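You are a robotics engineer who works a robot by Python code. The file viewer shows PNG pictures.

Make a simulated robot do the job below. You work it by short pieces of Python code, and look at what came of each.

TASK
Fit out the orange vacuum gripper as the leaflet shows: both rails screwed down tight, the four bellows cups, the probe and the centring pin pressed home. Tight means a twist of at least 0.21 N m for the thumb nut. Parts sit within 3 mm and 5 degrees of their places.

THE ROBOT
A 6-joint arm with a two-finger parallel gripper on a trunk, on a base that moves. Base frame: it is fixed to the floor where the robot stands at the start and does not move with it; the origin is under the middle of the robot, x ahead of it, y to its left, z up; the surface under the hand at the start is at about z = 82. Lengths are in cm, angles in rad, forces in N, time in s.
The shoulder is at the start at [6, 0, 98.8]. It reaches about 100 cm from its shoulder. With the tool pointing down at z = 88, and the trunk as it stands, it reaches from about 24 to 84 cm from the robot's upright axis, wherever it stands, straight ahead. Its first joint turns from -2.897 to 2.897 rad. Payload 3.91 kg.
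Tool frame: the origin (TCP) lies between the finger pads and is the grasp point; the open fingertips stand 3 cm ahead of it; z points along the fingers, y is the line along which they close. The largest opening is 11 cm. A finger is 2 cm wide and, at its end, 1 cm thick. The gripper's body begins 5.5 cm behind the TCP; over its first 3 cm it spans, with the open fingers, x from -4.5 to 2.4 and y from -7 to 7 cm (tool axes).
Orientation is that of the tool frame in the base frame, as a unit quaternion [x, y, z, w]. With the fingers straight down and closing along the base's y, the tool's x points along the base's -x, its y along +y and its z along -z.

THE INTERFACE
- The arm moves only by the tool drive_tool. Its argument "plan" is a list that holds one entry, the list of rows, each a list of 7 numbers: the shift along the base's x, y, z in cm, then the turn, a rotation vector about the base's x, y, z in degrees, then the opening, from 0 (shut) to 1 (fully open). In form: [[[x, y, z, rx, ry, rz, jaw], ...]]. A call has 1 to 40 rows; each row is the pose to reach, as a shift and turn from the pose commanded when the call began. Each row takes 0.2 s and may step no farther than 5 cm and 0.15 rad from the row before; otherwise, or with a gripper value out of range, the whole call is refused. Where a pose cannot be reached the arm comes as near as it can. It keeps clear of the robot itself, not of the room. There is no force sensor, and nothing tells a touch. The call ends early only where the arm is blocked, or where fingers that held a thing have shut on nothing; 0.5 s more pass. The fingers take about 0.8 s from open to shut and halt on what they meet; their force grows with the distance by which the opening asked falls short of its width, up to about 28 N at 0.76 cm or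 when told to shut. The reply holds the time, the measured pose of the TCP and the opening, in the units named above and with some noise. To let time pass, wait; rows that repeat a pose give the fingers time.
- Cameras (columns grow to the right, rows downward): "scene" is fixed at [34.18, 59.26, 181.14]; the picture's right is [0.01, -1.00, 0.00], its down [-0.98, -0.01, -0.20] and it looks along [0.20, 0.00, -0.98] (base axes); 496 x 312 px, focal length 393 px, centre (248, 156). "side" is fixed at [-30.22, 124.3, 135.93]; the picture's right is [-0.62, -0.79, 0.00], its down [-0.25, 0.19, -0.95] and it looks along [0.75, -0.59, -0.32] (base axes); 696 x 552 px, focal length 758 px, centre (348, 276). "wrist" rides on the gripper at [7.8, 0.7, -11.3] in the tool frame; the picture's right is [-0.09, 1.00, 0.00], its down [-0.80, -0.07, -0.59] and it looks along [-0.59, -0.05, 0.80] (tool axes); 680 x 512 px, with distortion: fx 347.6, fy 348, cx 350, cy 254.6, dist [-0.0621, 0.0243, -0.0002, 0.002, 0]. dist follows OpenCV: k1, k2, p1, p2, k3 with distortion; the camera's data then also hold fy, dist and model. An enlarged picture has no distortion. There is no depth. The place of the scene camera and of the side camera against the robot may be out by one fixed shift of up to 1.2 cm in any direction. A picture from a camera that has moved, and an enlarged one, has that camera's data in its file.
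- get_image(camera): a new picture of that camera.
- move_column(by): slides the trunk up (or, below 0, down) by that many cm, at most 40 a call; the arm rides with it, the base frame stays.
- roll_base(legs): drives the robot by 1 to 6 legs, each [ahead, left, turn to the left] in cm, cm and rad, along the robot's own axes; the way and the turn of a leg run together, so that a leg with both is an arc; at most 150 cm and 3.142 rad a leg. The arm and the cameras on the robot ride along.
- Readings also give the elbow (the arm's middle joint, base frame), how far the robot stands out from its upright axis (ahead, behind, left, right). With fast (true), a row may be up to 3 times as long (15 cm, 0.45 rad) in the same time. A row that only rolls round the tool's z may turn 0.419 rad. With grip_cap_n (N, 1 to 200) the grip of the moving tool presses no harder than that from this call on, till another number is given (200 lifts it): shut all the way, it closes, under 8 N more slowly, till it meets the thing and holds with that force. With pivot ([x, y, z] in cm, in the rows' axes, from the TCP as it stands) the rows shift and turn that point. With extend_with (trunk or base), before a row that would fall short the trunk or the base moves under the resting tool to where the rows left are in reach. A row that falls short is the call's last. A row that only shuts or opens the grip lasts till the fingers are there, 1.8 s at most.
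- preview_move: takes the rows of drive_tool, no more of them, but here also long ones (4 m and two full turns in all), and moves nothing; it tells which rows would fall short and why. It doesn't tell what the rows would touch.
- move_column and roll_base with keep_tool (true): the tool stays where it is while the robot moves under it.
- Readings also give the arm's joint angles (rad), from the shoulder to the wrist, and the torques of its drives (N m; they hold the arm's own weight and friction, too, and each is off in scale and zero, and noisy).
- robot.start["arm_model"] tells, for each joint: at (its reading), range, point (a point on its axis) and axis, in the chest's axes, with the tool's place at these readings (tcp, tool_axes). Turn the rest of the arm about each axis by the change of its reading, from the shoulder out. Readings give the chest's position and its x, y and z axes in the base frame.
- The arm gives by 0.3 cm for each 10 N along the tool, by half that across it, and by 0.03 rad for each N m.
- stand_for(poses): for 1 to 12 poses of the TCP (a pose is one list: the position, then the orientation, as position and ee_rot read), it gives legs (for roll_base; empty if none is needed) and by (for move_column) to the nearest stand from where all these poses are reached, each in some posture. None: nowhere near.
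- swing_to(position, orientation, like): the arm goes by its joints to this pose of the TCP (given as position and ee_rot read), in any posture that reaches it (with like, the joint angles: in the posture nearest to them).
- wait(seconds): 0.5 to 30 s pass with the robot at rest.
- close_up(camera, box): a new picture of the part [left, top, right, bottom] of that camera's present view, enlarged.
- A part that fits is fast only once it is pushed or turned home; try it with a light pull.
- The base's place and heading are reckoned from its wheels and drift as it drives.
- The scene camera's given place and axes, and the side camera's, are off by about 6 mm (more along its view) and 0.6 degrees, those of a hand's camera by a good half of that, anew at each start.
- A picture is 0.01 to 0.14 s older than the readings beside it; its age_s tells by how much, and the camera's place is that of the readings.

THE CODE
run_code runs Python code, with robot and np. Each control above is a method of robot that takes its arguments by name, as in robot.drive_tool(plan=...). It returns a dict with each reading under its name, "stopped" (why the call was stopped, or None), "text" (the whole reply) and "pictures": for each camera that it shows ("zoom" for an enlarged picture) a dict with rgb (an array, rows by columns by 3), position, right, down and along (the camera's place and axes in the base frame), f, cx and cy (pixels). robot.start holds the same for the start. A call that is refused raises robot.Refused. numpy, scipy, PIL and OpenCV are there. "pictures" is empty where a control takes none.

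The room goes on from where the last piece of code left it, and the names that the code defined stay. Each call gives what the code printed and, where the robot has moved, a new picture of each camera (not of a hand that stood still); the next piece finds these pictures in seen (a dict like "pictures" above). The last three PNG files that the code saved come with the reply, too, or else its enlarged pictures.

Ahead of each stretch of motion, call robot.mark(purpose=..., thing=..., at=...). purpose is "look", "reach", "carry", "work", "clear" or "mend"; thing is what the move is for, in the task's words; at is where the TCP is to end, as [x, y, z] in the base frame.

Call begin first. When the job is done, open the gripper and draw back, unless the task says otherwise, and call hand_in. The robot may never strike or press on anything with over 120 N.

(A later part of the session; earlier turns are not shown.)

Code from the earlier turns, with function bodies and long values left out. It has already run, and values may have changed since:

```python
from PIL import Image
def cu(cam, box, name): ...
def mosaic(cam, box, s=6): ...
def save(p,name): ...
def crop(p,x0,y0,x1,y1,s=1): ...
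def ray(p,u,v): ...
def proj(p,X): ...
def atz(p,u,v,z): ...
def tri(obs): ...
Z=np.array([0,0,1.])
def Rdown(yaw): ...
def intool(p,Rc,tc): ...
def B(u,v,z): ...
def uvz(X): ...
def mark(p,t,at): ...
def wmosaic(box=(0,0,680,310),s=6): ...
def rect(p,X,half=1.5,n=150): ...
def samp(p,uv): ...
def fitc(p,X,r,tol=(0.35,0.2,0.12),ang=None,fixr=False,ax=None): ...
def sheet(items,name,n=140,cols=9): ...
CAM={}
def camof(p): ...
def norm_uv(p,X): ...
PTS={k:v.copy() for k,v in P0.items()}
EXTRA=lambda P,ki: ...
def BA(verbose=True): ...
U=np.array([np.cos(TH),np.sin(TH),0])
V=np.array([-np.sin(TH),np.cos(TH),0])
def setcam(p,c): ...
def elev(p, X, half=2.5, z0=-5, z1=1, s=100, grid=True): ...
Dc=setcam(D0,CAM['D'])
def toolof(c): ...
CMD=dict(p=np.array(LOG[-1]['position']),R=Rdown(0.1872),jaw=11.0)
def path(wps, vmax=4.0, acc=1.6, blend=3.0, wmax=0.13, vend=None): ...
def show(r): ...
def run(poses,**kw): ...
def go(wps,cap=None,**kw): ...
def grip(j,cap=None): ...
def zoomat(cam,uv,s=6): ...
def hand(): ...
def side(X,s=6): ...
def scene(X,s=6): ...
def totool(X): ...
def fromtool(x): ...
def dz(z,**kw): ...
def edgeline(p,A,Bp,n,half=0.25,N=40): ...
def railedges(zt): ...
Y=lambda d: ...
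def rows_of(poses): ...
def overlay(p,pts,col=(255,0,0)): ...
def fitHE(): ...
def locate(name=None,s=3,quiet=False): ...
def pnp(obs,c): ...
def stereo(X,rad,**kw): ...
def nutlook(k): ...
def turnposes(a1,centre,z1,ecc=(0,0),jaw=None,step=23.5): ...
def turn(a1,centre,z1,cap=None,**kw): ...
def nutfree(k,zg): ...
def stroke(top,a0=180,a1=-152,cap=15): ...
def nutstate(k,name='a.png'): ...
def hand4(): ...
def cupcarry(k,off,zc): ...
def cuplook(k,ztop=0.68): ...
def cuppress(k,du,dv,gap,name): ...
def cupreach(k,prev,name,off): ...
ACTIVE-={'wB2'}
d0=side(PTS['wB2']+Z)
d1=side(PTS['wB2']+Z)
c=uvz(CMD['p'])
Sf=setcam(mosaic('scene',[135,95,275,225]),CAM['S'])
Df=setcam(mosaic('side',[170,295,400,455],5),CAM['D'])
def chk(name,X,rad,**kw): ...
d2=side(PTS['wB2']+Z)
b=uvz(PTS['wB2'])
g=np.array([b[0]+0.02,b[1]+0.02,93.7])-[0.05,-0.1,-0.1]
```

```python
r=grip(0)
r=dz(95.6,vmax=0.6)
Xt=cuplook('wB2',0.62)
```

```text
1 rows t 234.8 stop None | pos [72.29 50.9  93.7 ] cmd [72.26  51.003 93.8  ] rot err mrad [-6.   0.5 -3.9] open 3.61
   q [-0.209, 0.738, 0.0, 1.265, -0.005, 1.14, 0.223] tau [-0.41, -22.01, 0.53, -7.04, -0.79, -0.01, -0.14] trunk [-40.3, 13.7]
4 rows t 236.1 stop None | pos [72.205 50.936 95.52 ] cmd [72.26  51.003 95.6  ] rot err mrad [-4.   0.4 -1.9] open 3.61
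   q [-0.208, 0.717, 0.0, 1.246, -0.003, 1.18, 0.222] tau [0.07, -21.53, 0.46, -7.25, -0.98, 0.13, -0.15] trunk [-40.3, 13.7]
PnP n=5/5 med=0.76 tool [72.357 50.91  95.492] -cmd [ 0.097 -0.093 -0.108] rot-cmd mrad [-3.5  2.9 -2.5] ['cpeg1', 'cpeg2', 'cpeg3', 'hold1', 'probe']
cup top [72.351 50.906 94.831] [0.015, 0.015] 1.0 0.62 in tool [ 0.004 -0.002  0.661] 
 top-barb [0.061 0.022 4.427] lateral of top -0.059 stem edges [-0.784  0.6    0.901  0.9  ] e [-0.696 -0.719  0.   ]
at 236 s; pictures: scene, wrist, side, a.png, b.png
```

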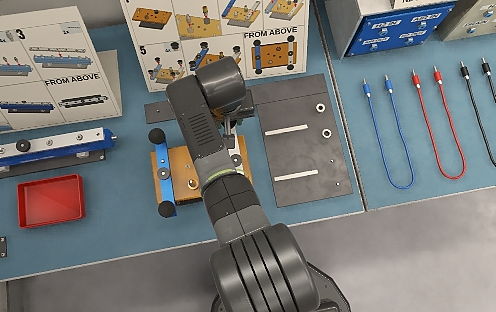

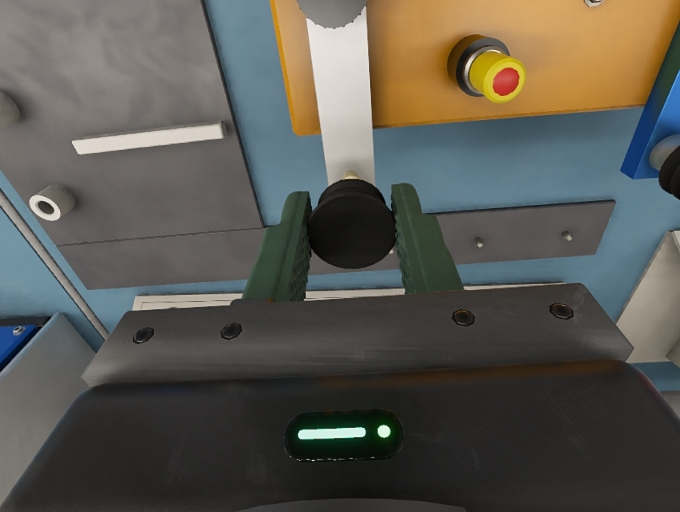

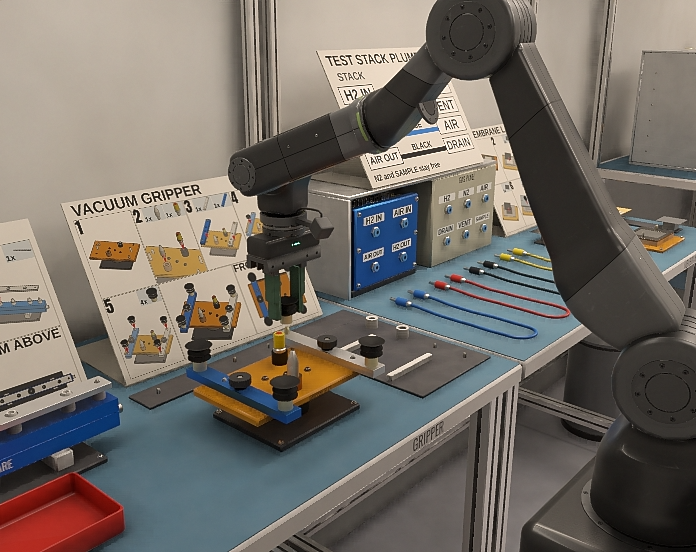

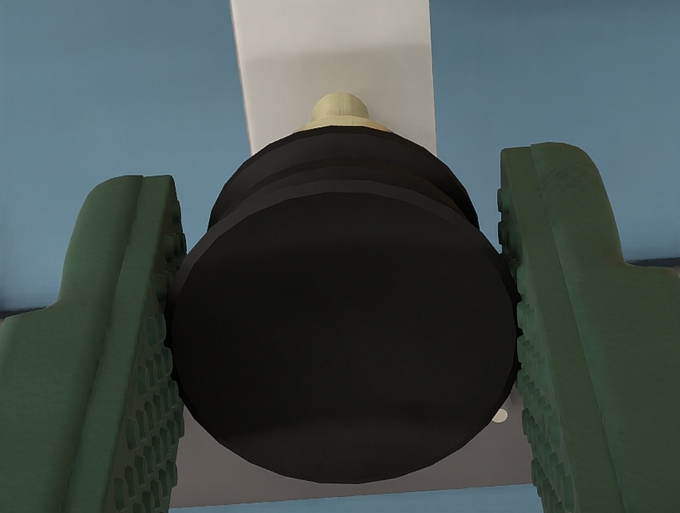

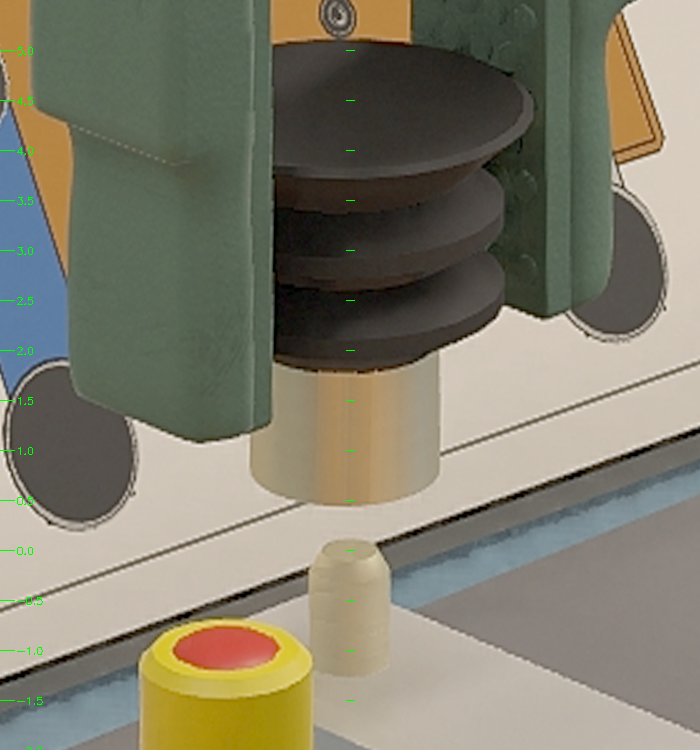

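```python
c=uvz(CMD['p']); seat=c[2]-0.82-1.1
mark('mend','fourth bellows cup',B(c[0],c[1],seat))
r=go([(B(c[0]-0.025,c[1]-0.02,95.1),None,None),(B(c[0]-0.025,c[1]-0.02,seat-0.63),None,None)],vmax=0.4,blend=0.1)
Xt=cuplook('wB2',0.65); d0=side(PTS['wB2']+Z)
if abs(Xt[2]-PTS['wB2'][2]-2.51)<0.06:
    r=dz(seat+0.17); Xt=cuplook('wB2',0.65); d1=side(PTS['wB2']+Z)
    save(np.hstack([elev(d0,PTS['wB2'],2.5,-2,4),elev(d1,PTS['wB2'],2.5,-2,4)]),'b.png')
```

```text
7 rows t 237.6 stop None | pos [72.273 50.975 93.64 ] cmd [72.235 50.983 93.05 ] rot err mrad [-4.   0.4 -1.9] open 3.61
   q [-0.208, 0.742, 0.0, 1.265, -0.005, 1.133, 0.223] tau [-0.45, -13.98, 0.42, -3.69, -0.1, -0.34, -0.1] trunk [-40.3, 13.7]
PnP n=5/5 med=0.43 tool [72.325 50.873 93.559] -cmd [ 0.09  -0.11   0.509] rot-cmd mrad [-4.2  1.  -2.3] ['cpeg1', 'cpeg2', 'cpeg3', 'hold1', 'probe']
cup top [72.339 50.88  92.919] [0.008, 0.008] 1.0 0.5 in tool [-0.014  0.009  0.64 ] 
 top-barb [ 0.049 -0.004  2.515] lateral of top -0.031 stem edges [-0.906  0.7    0.949  0.7  ] e [-0.696 -0.719  0.   ]
3 rows t 238.4 stop None | pos [72.271 50.965 93.64 ] cmd [72.235 50.983 93.85 ] rot err mrad [-4.   0.4 -1.9] open 3.61
   q [-0.208, 0.738, 0.0, 1.267, -0.003, 1.136, 0.222] tau [1.07, -24.81, 0.41, -8.11, -1.38, 0.21, -0.21] trunk [-40.3, 13.7]
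PnP n=5/5 med=0.76 tool [72.33  50.873 93.557] -cmd [ 0.095 -0.11  -0.293] rot-cmd mrad [-3.9  2.5 -2.4] ['cpeg1', 'cpeg2', 'cpeg3', 'hold1', 'probe']
cup top [72.329 50.878 92.924] [0.001, 0.001] 1.0 0.65 in tool [-0.001  0.008  0.633] 
 top-barb [ 0.039 -0.005  2.52 ] lateral of top -0.024 stem edges [-0.906  0.65   0.949  0.7  ] e [-0.696 -0.719  0.   ]
at 238 s; pictures: scene, wrist, side, a.png, b.png
```

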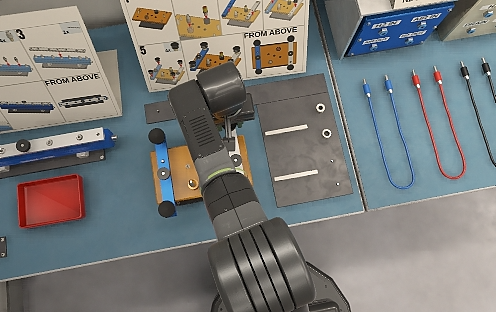

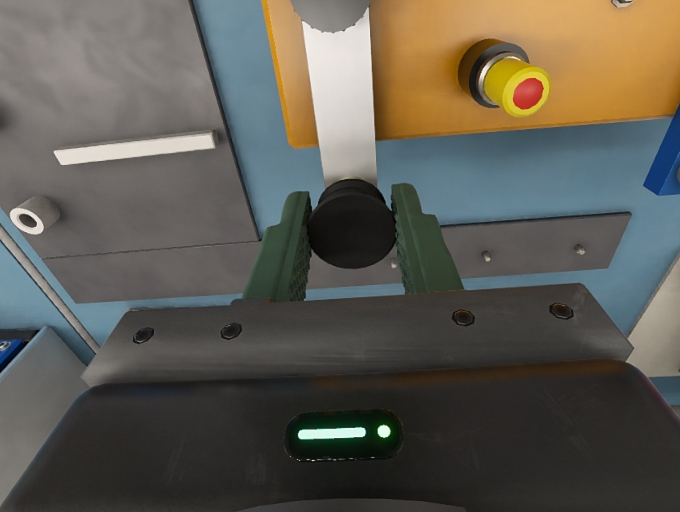

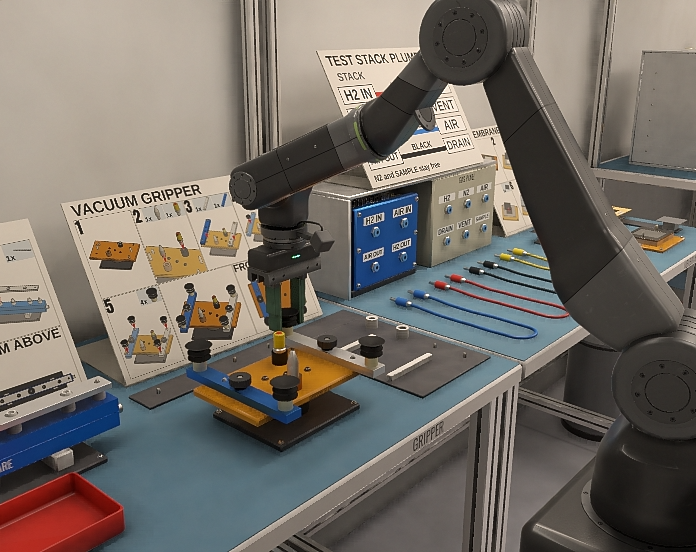

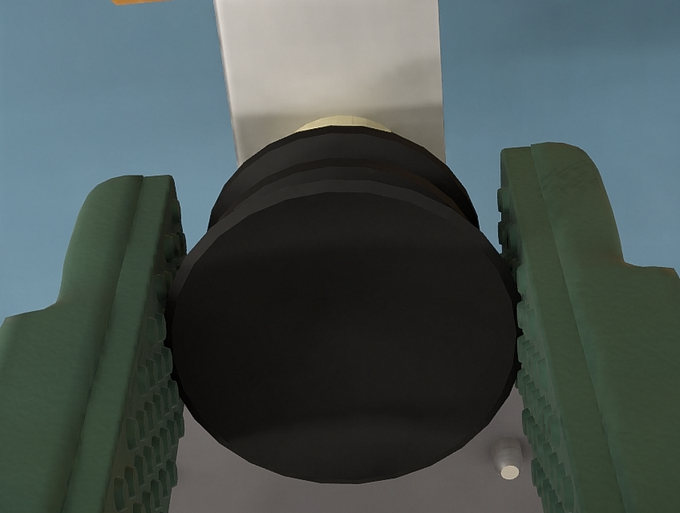

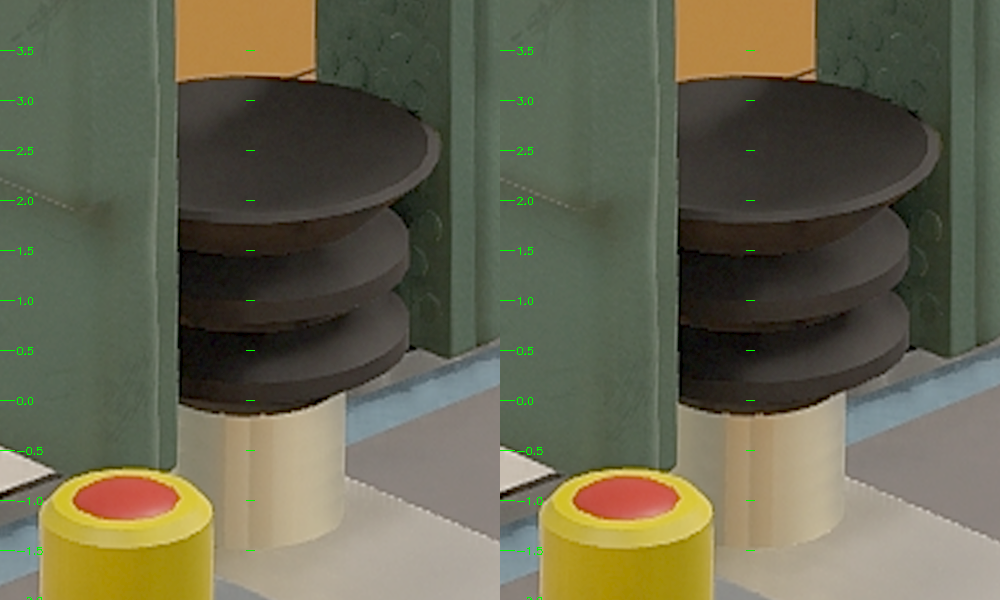

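```python
mark('clear','fourth bellows cup',B(58,36,114))
r=dz(seat-0.05)
grip(5.3); c=uvz(CMD['p'])
r=go([(B(c[0],c[1],102),None,None),(B(58,36,114),None,11.0)],vmax=[2.5,3.5],blend=4)
Sf=setcam(mosaic('scene',[135,95,275,225]),CAM['S']); Df=setcam(mosaic('side',[170,295,400,455],5),CAM['D'])
save(Df,'a.png')
chk('pin',PTS['bushB']+3.7*Z,.2); chk('probe',PTS['bushK']+2.8*Z,.49)
for k in ('studL','studR'):
    chk('nut '+k,PTS[k]+0.1*Z,1.45)
    for du in (-8.5,8.5): chk('cup '+k,PTS[k]+du*U+2.1*Z,1.86)
save(np.hstack([elev(side(PTS[k]+Z),PTS[k],2.0,-2.5,4,s=85) for k in ['bB2','bB1','wB1','wB2']]),'b.png')
save(np.hstack([elev(side(PTS[k]+Z),PTS[k],1.8,-2.5,4.2,s=110) for k in ['bushB','bushK']]+[elev(Dc,B(u,26.91,84.2),1.8,-2.5,4.2,s=110) for u in (74.76,67.76)]),'c.png')
```

```text
1 rows t 238.8 stop None | pos [72.271 50.965 93.64 ] cmd [72.235 50.983 93.63 ] rot err mrad [-4.   0.4 -1.9] open 3.61
   q [-0.208, 0.738, 0.0, 1.269, -0.003, 1.134, 0.222] tau [1.03, -21.74, 0.62, -7.07, -1.26, 0.18, -0.16] trunk [-40.3, 13.7]
1 rows t 239.6 stop None | pos [72.188 50.899 93.63 ] cmd [72.235 50.983 93.63 ] rot err mrad [-4.   0.4 -1.9] open 5.3
   q [-0.206, 0.738, 0.0, 1.267, -0.003, 1.136, 0.222] tau [0.07, -21.25, 0.39, -7.17, -0.89, 0.05, -0.17] trunk [-40.3, 13.7]
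12 rows t 243.0 stop None | pos [ 57.878  35.97  113.95 ] cmd [ 58.  36. 114.] rot err mrad [-4.   0.4 -1.9] open 10.79
   q [0.075, 0.267, 0.0, 1.363, -0.003, 1.511, -0.061] tau [0.13, -12.2, 0.37, -8.53, -1.06, -0.04, -0.13] trunk [-40.3, 13.7]
pin off (cm) [0.046 0.002 0.005] [0.0, 0.0] 1.0 0.8
probe off (cm) [ 0.048 -0.005  0.011] [0.001, 0.001] 1.0 0.83
nut studL off (cm) [-0.002 -0.001 -0.01 ] [0.001, 0.001] 0.73 0.86
cup studL off (cm) [ 0.007 -0.019  0.012] [0.0, 0.0] 0.81 0.97
cup studL off (cm) [ 0.008 -0.053  0.013] [0.002, 0.002] 0.92 0.83
nut studR off (cm) [ 0.002 -0.001 -0.005] [0.0, 0.0] 0.77 0.87
cup studR off (cm) [ 0.043 -0.008  0.014] [0.0, 0.0] 0.94 0.91
cup studR off (cm) [ 0.04  -0.029  0.013] [0.001, 0.001] 0.92 0.72
at 243 s; pictures: scene, wrist, side, a.png, b.png, c.png
```

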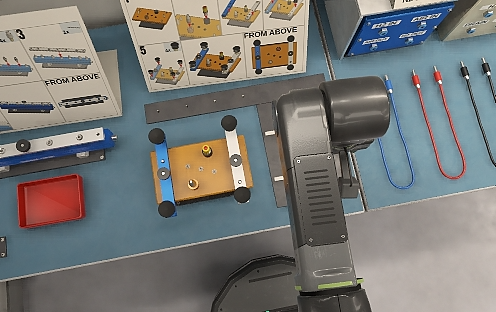

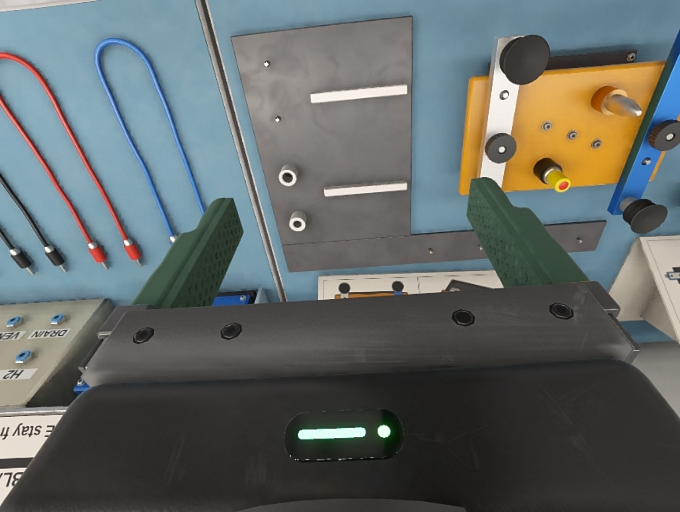

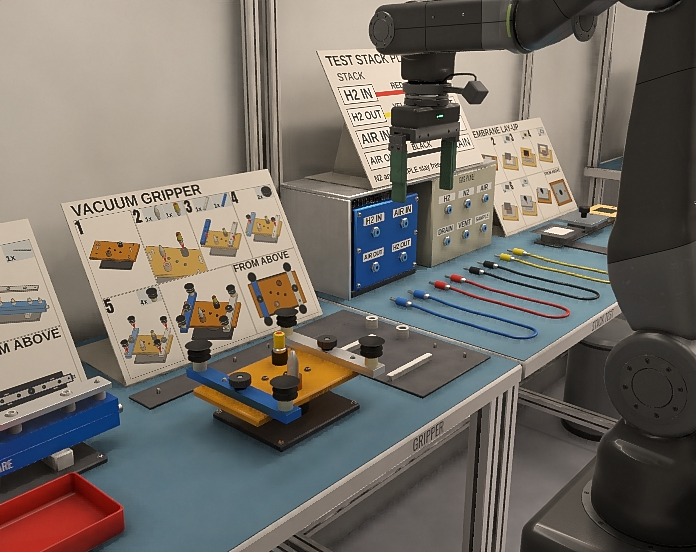

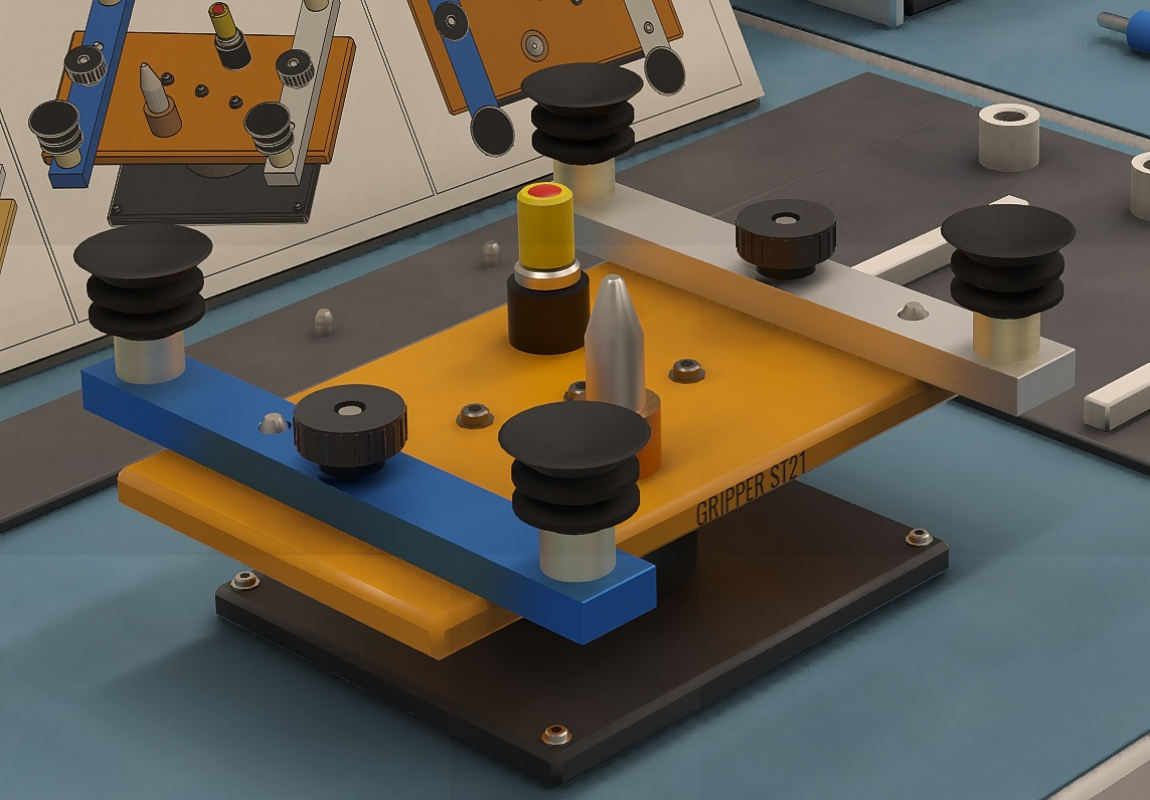

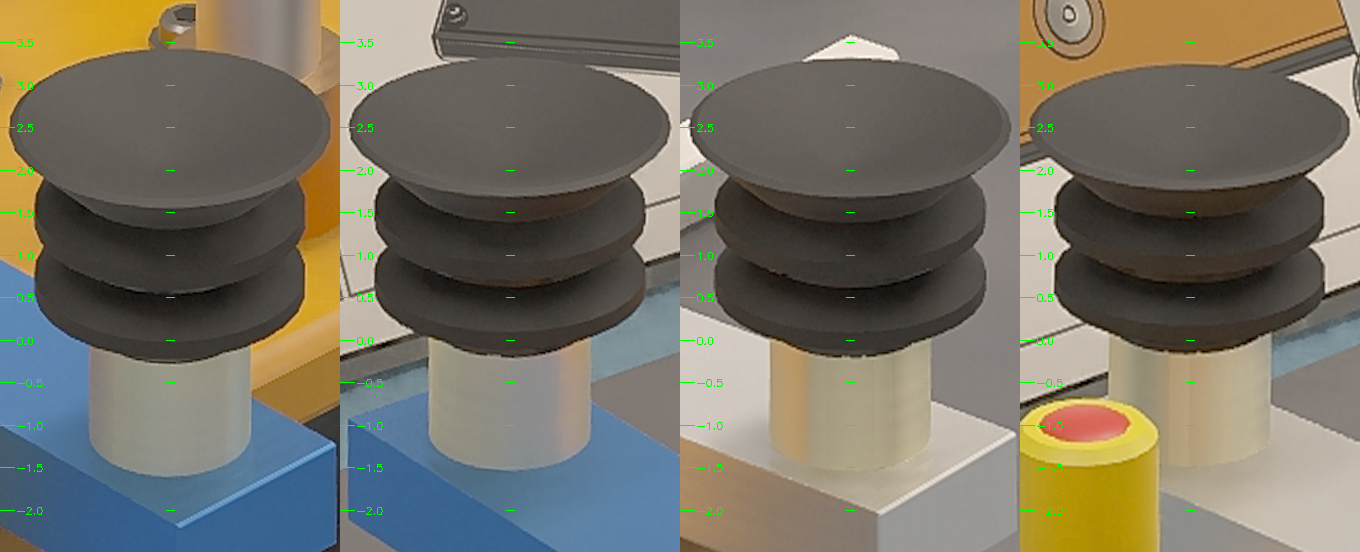

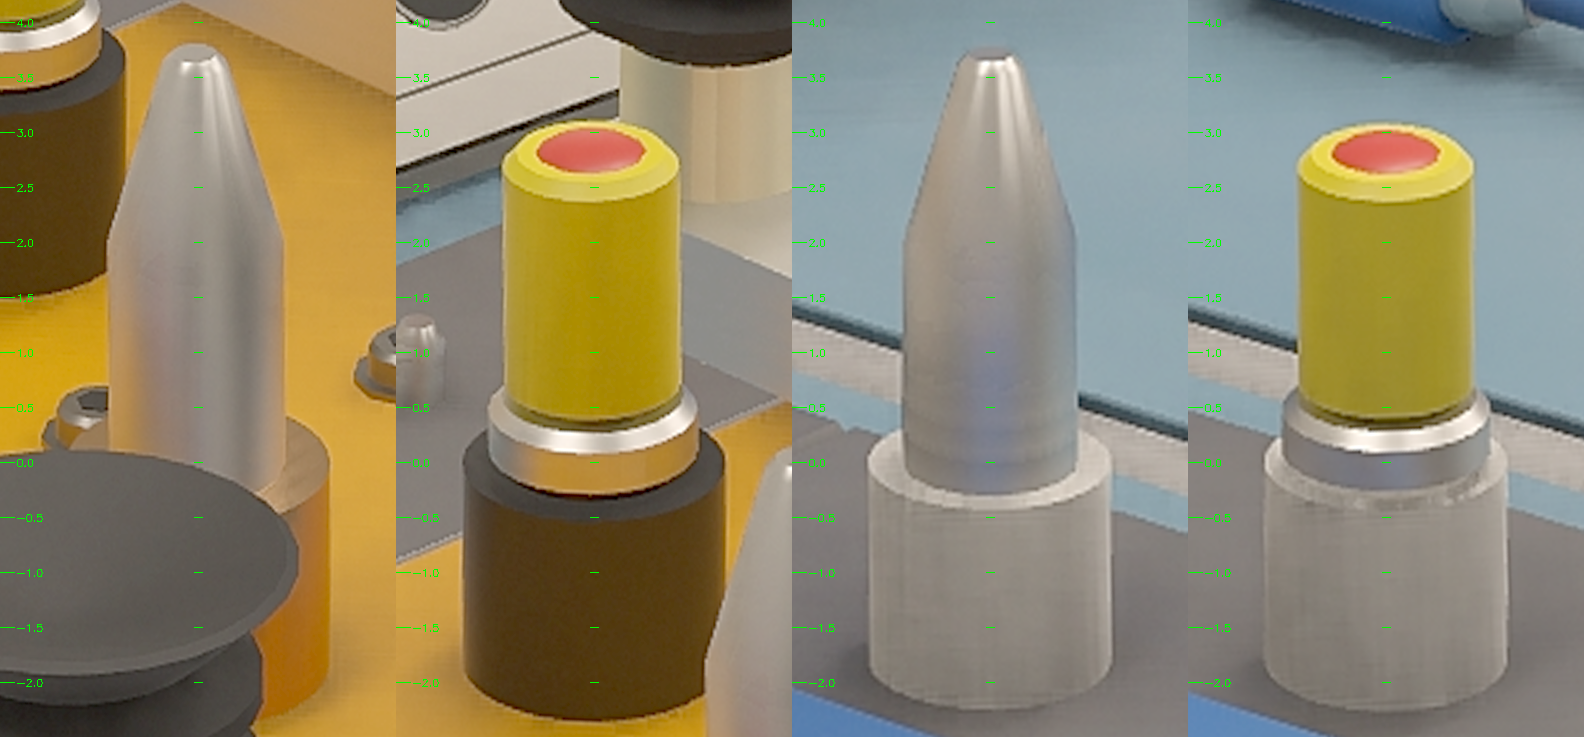

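```python
import glob,re
fs=sorted(glob.glob('**/*_zoom.png',recursive=True)+glob.glob('/workdir/**/*_zoom.png',recursive=True),key=lambda f:int(re.findall(r'(\d+)_zoom',f)[0]))
fs=[f for f in fs if f.startswith('/')]
print(len(fs),fs[:2]); print(Image.open(fs[0]).info)
for f in fs[:300]:
    im=Image.open(f)
    if im.size==(696,552) and int(re.findall(r'(\d+)_zoom',f)[0])>100: print(f,str(im.info)[-120:])
```

```text
719 ['/workdir/runs/start0/pics/002_zoom.png', '/workdir/runs/start0/pics/003_zoom.png']
{}
/workdir/runs/start0/pics/138_zoom.png {}
/workdir/runs/start0/pics/151_zoom.png {}
/workdir/runs/start0/pics/164_zoom.png {}
/workdir/runs/start0/pics/177_zoom.png {}
/workdir/runs/start0/pics/204_zoom.png {}
/workdir/runs/start0/pics/216_zoom.png {}
/workdir/runs/start0/pics/229_zoom.png {}
/workdir/runs/start0/pics/242_zoom.png {}
/workdir/runs/start0/pics/268_zoom.png {}
/workdir/runs/start0/pics/285_zoom.png {}
/workdir/runs/start0/pics/287_zoom.png {}
/workdir/runs/start0/pics/288_zoom.png {}
/workdir/runs/start0/pics/290_zoom.png {}
/workdir/runs/start0/pics/292_zoom.png {}
/workdir/runs/start0/pics/313_zoom.png {}
/workdir/runs/start0/pics/326_zoom.png {}
/workdir/runs/start0/pics/340_zoom.png {}
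/workdir/runs/start0/pics/342_zoom.png {}
/workdir/runs/start0/pics/344_zoom.png {}
/workdir/runs/start0/pics/358_zoom.png {}
/workdir/runs/start0/pics/359_zoom.png {}
/workdir/runs/start0/pics/360_zoom.png {}
/workdir/runs/start0/pics/362_zoom.png {}
/workdir/runs/start0/pics/364_zoom.png {}
/workdir/runs/start0/pics/366_zoom.png {}
/workdir/runs/start0/pics/368_zoom.png {}
/workdir/runs/start0/pics/379_zoom.png {}
/workdir/runs/start0/pics/381_zoom.png {}
/workdir/runs/start0/pics/383_zoom.png {}
at 243 s; pictures: none, as the robot has not moved
```

```python
def old(p,n): q=dict(p); q['rgb']=np.array(Image.open(f'/workdir/runs/start0/pics/{n}_zoom.png').convert('RGB')); return q
dp=side(PTS['bushB']+2*Z); dk=side(PTS['bushK']+2*Z)
save(np.hstack([elev(q,PTS['bushB'],1.5,-1,4.1,s=160) for q in [old(dp,164),old(dp,177),old(dk,216)]]),'a.png')
save(np.hstack([elev(q,PTS['bushK'],1.5,-1,3.4,s=160) for q in [old(dk,229),old(dk,242),dk]]),'b.png')
for k,qs,zs in [('bushB',[old(dp,164),old(dp,177),dp],(0.4,1.8)),('bushK',[old(dk,229),old(dk,242),dk],(0.9,2.5))]:
    dd=PTS[k]-dp['position']; dd[2]=0; dd/=np.linalg.norm(dd); e=np.cross(dd,Z)
    for q in qs: print(k,edgeline(q,PTS[k]+0.8*e+zs[0]*Z,PTS[k]+0.8*e+zs[1]*Z,e,half=0.08))
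    print('  left now',edgeline(q,PTS[k]-0.8*e+zs[0]*Z,PTS[k]-0.8*e+zs[1]*Z,e,half=0.08))
```

```text
bushB (array([ 0.008, -0.007]), 0.95)
bushB (array([ 0.006, -0.012]), 0.95)
bushB (array([-0.009, -0.021]), 0.975)
  left now (array([-0.011, -0.02 ]), 0.975)
bushK (array([ 0.004, -0.004]), 1.0)
bushK (array([ 0.001, -0.013]), 1.0)
bushK (array([-0.005, -0.017]), 1.0)
  left now (array([-0.022, -0.033]), 1.0)
at 243 s; pictures: a.png, b.png
```

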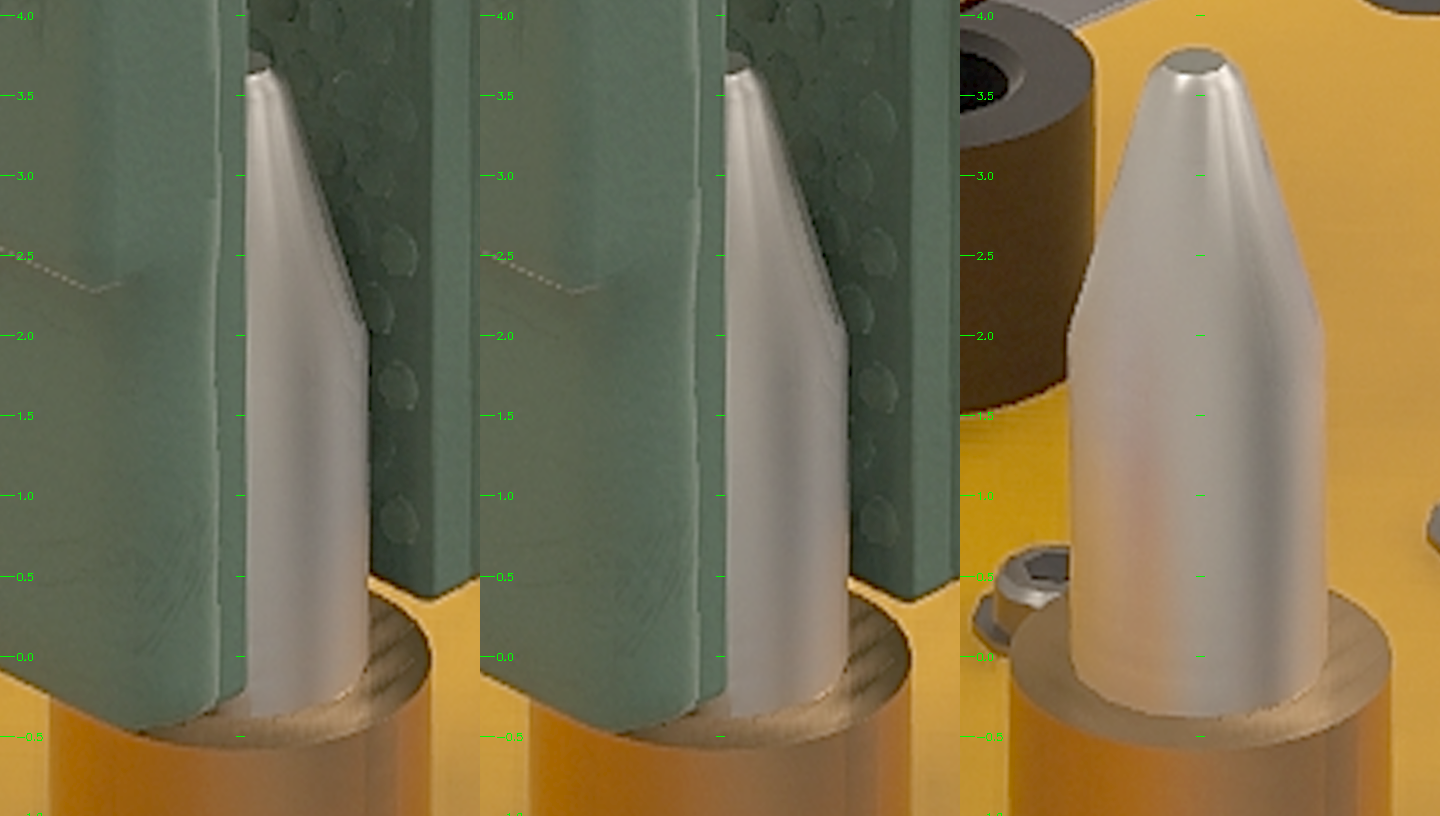

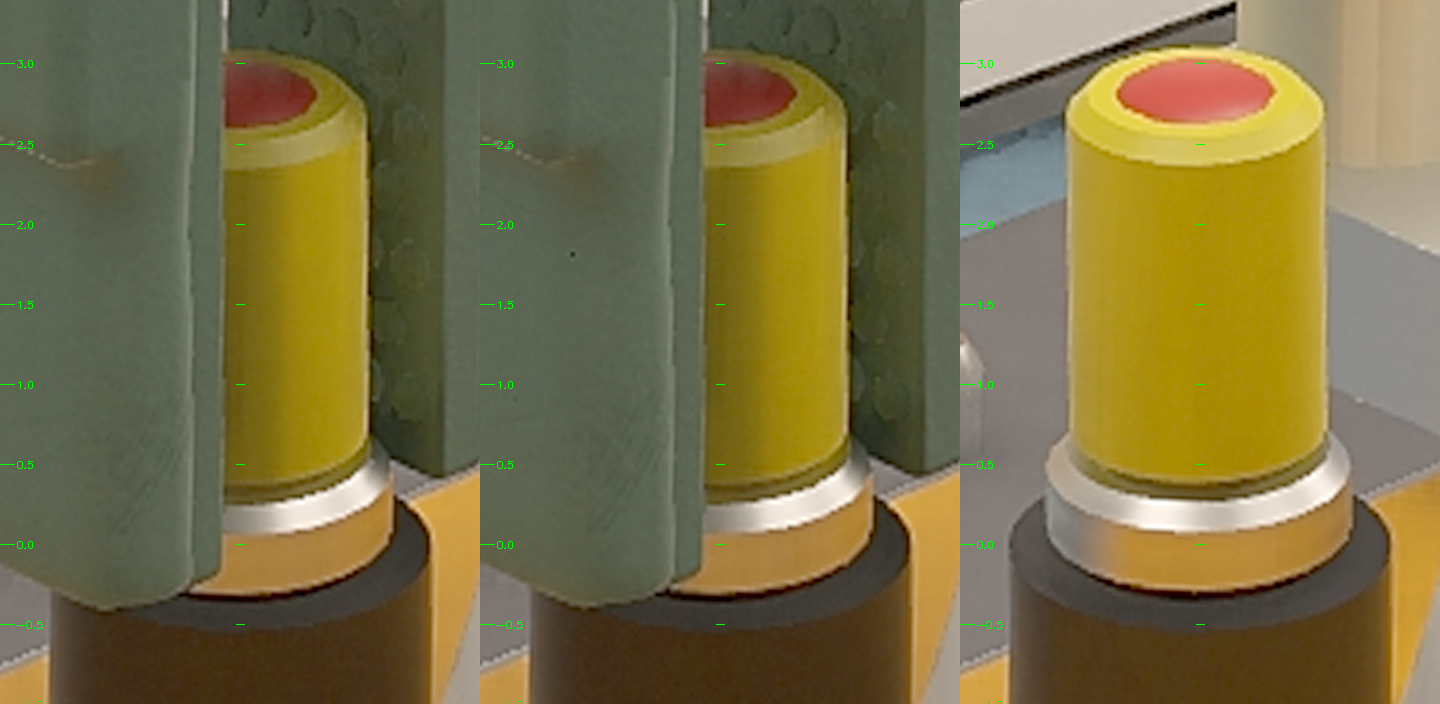

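```python
b=uvz(PTS['bushB']); g=np.array([b[0]+0.02,b[1],93.3])-[0.03,-0.11,-0.1]
mark('reach','centring pin',B(*g))
r=go([(B(g[0],g[1],102),None,3.2),(B(*g),None,None)],vmax=[3.5,2],blend=4)
ACTIVE-={'pin'}
W=locate(); h=hand(); save(h,'a.png')
X,rr,q=fitc(h,PTS['pin'],0.2,tol=(0.6,0.3,0.15)); print(uvz(X),rr,q,totool(X))
```

```text
15 rows t 247.1 stop None | pos [60.081 61.821 93.34 ] cmd [60.149 61.728 93.4  ] rot err mrad [-0.2 -2.  -3.9] open 3.25
   q [-0.489, 0.567, 0.0, 1.581, -0.002, 0.99, 0.504] tau [0.26, -17.84, 0.66, -6.12, -0.85, -0.04, -0.17] trunk [-40.3, 13.7]
PnP n=7/7 med=0.65 tool [60.266 61.812 93.251] -cmd [ 0.117  0.084 -0.149] rot-cmd mrad [ 0.3 -2.8 -4.3] 
[60.201 61.618 93.608] 0.19811021634602763 1.0 [ 0.063 -0.194 -0.357]
at 247 s; pictures: scene, wrist, side, a.png
```

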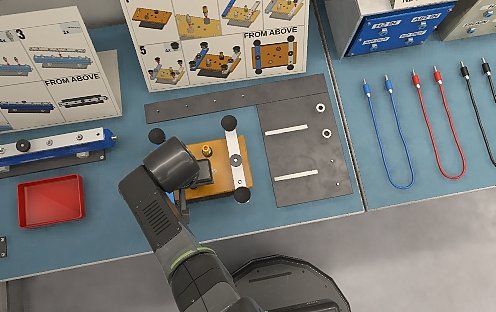

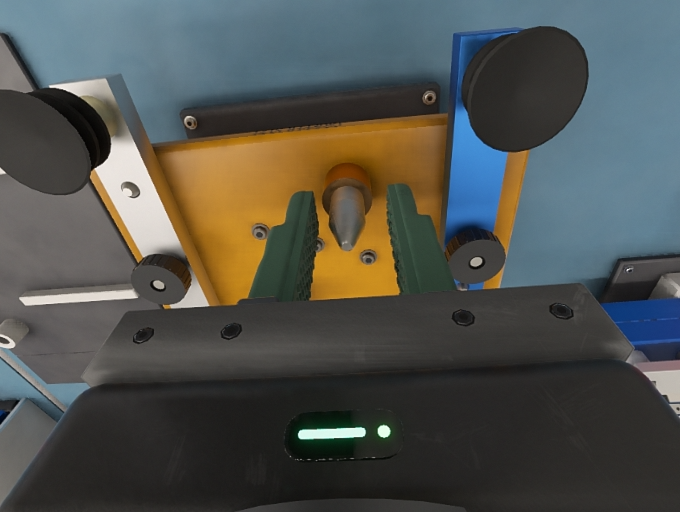

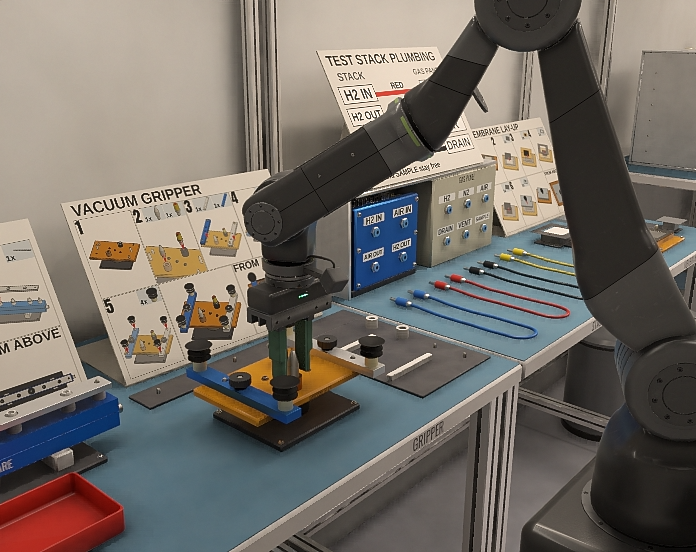

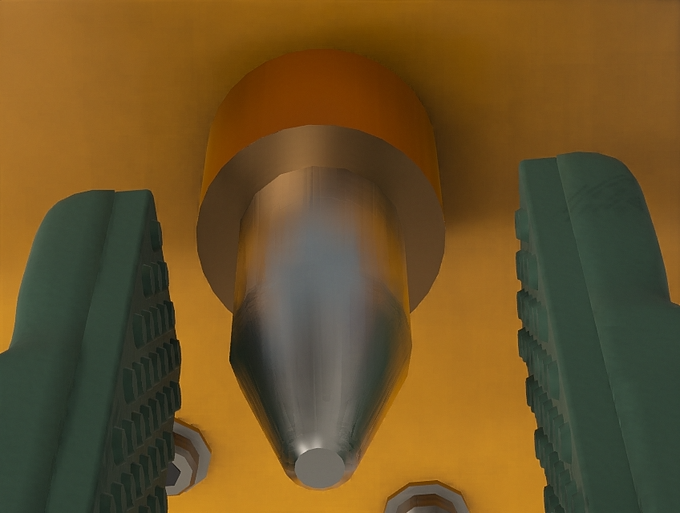

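```python
def pinlook(k='pin',rad=0.2,zt=None):
    W=locate(); h=hand(); save(h,'a.png')
    X,rr,q=fitc(h,PTS[k] if zt is None else fromtool([0,0,zt]),rad,tol=(0.6,0.3,0.15)); print(k,uvz(X),round(rr,3),q,totool(X)); return totool(X)
mark('work','centring pin',CMD['p'])
p=CMD['p']-0.11*V-0.04*U
r=run([(p,CMD['R'],2.4),(p,CMD['R'],0.0)],grip_cap_n=15)
xt=pinlook(); d0=side(PTS['bushB']+2*Z)
r=dz(93.57)
xt=pinlook(zt=xt[2]); d1=side(PTS['bushB']+2*Z)
save(np.hstack([elev(q,PTS['bushB'],1.5,-1,4.3,s=140) for q in [dp,d0,d1]]),'b.png')
```

```text
2 rows t 248.4 stop None | pos [60.107 61.573 93.25 ] cmd [60.109 61.618 93.4  ] rot err mrad [-4.   0.4 -3.9] open 1.51
   q [-0.487, 0.567, 0.0, 1.583, -0.003, 0.991, 0.504] tau [-1.13, -17.44, 0.59, -6.9, -0.49, -0.11, -0.14] trunk [-40.3, 13.7]
PnP n=5/7 med=0.90 tool [60.212 61.622 93.221] -cmd [ 0.103  0.004 -0.179] rot-cmd mrad [-3.  -0.1 -4.5] ['dowR', 'scr1', 'scr3', 'studL', 'studR']
pin [60.202 61.629 93.608] 0.2 0.8666666666666667 [ 0.01   0.006 -0.387]
1 rows t 248.8 stop None | pos [60.097 61.575 93.25 ] cmd [60.109 61.618 93.57 ] rot err mrad [-4.   0.4 -3.9] open 1.51
   q [-0.487, 0.567, 0.0, 1.585, -0.003, 0.991, 0.504] tau [0.19, -19.36, 0.52, -6.83, -0.83, 0.22, -0.21] trunk [-40.3, 13.7]
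PnP n=6/6 med=0.52 tool [60.209 61.622 93.226] -cmd [ 0.1    0.004 -0.344] rot-cmd mrad [-3.3  0.4 -4.1] 
pin [60.199 61.631 93.614] 0.199 0.8888888888888888 [ 0.011  0.008 -0.387]
at 249 s; pictures: scene, wrist, side, a.png, b.png
```

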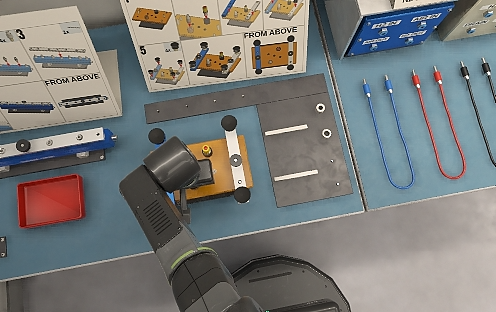

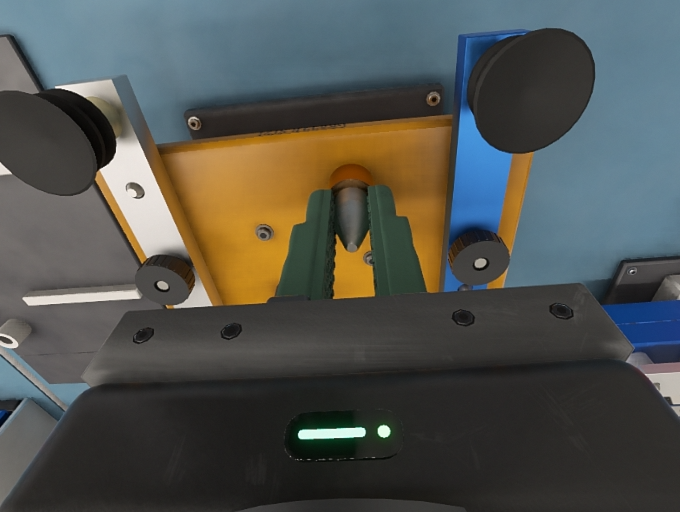

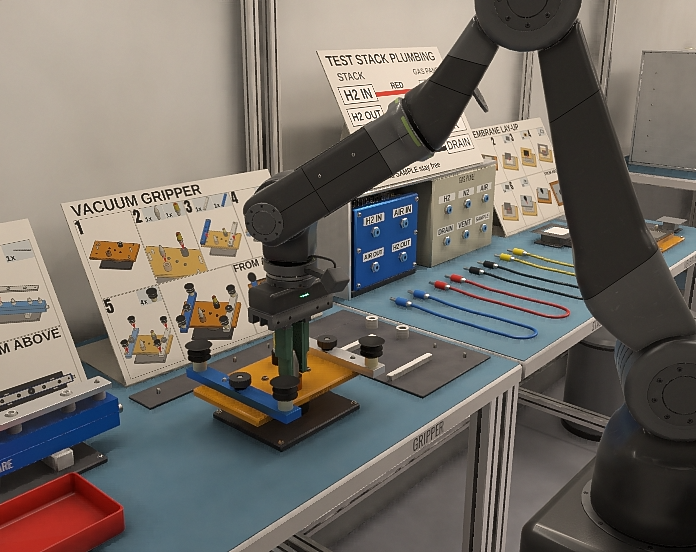

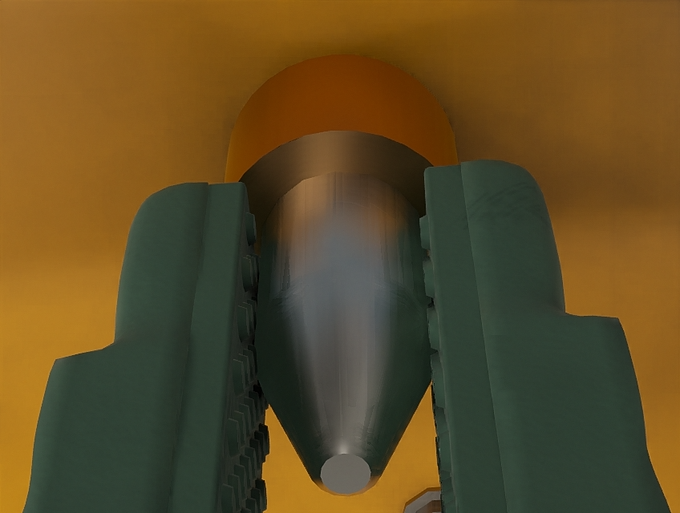

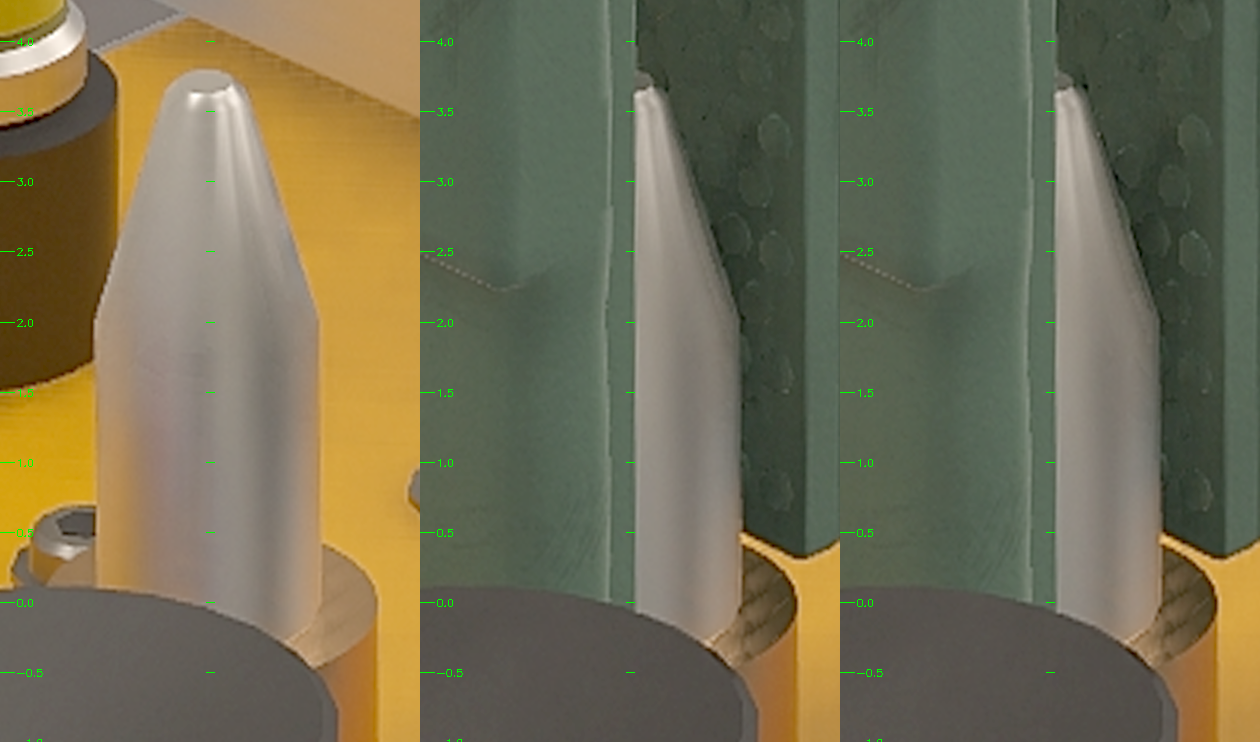

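```python
mark('clear','centring pin',CMD['p']+5*Z)
r=dz(93.35); r=grip(3.2)
xt=pinlook()
```

```text
1 rows t 249.3 stop None | pos [60.097 61.575 93.25 ] cmd [60.109 61.618 93.35 ] rot err mrad [-4.   0.4 -3.9] open 1.51
   q [-0.487, 0.567, 0.0, 1.583, -0.003, 0.99, 0.503] tau [0.68, -15.73, 0.49, -5.65, -0.57, 0.11, -0.27] trunk [-40.3, 13.7]
1 rows t 250.1 stop None | pos [60.042 61.605 93.17 ] cmd [60.109 61.618 93.35 ] rot err mrad [-4.   0.4 -3.9] open 3.18
   q [-0.487, 0.567, 0.0, 1.585, -0.003, 0.99, 0.503] tau [0.18, -16.8, 0.34, -6.54, -0.82, 0.09, -0.18] trunk [-40.3, 13.7]
PnP n=6/6 med=0.32 tool [60.161 61.591 93.139] -cmd [ 0.052 -0.027 -0.211] rot-cmd mrad [-3.6  0.2 -4.3] 
pin [60.197 61.631 93.608] 0.2 0.7888888888888889 [-0.035  0.039 -0.469]
at 250 s; pictures: scene, wrist, side, a.png
```

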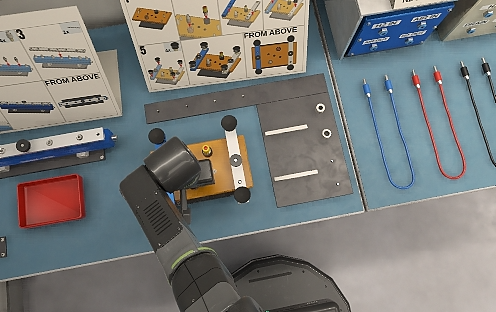

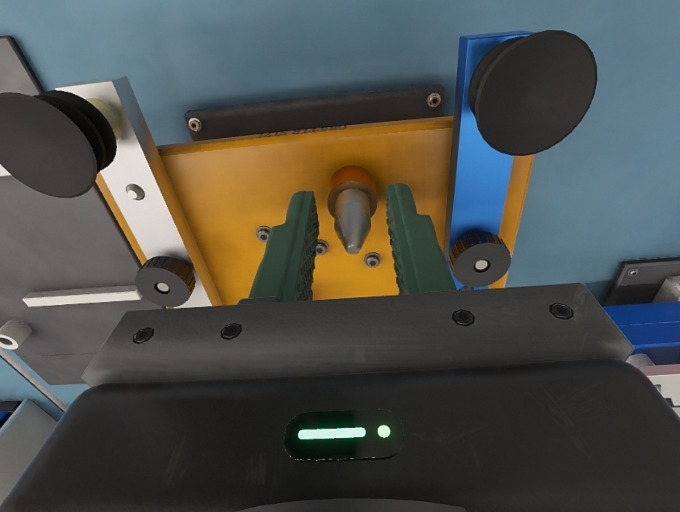

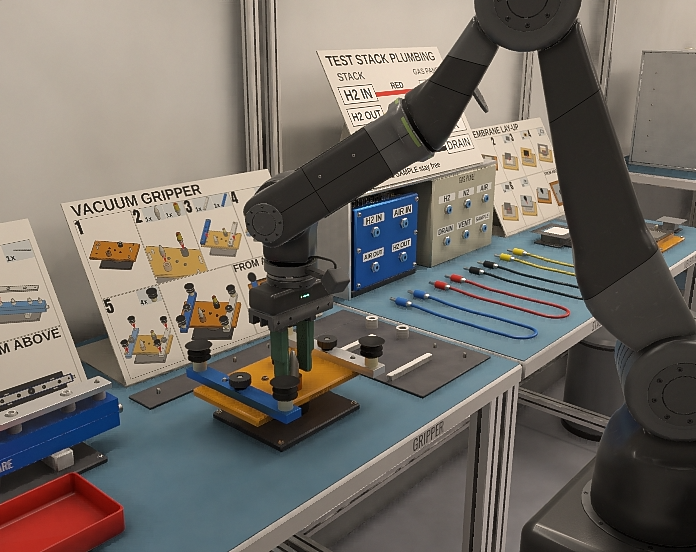

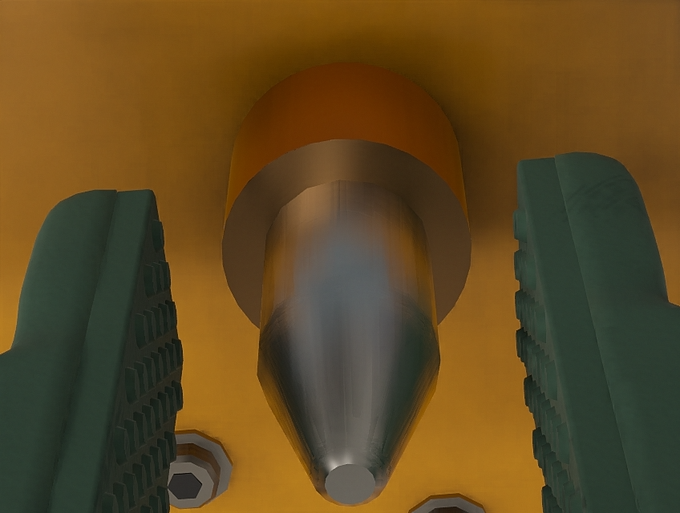

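```python
mark('work','centring pin',CMD['p']+0.8*Z)
r=grip(0,3)
r=dz(94.15,vmax=0.2)
xt=pinlook(); d1=side(PTS['bushB']+2*Z)
save(np.hstack([elev(q,PTS['bushB'],1.5,-1,4.8,s=140) for q in [dp,d1]]),'b.png')
```

```text
1 rows t 252.3 stop None | pos [60.083 61.608 93.22 ] cmd [60.109 61.618 93.35 ] rot err mrad [ 0.5  6.  -1.9] open 1.57
   q [-0.483, 0.569, 0.0, 1.58, 0.005, 0.998, 0.494] tau [1.26, -17.9, 0.75, -7.1, -1.34, -0.29, -0.17] trunk [-40.3, 13.7]
5 rows t 253.8 stop None | pos [60.    61.541 93.98 ] cmd [60.109 61.618 94.15 ] rot err mrad [ 0.5  6.  -3.9] open 1.54
   q [-0.483, 0.559, 0.0, 1.573, 0.003, 1.014, 0.497] tau [0.21, -19.14, 0.45, -7.06, -1.1, 0.26, -0.15] trunk [-40.3, 13.7]
PnP n=7/7 med=0.35 tool [60.217 61.592 93.911] -cmd [ 0.108 -0.026 -0.239] rot-cmd mrad [ 0.5  5.9 -2.8] 
pin [60.175 61.593 93.608] 0.201 0.8555555555555555 [0.041 0.001 0.303]
at 254 s; pictures: scene, wrist, side, a.png, b.png
```

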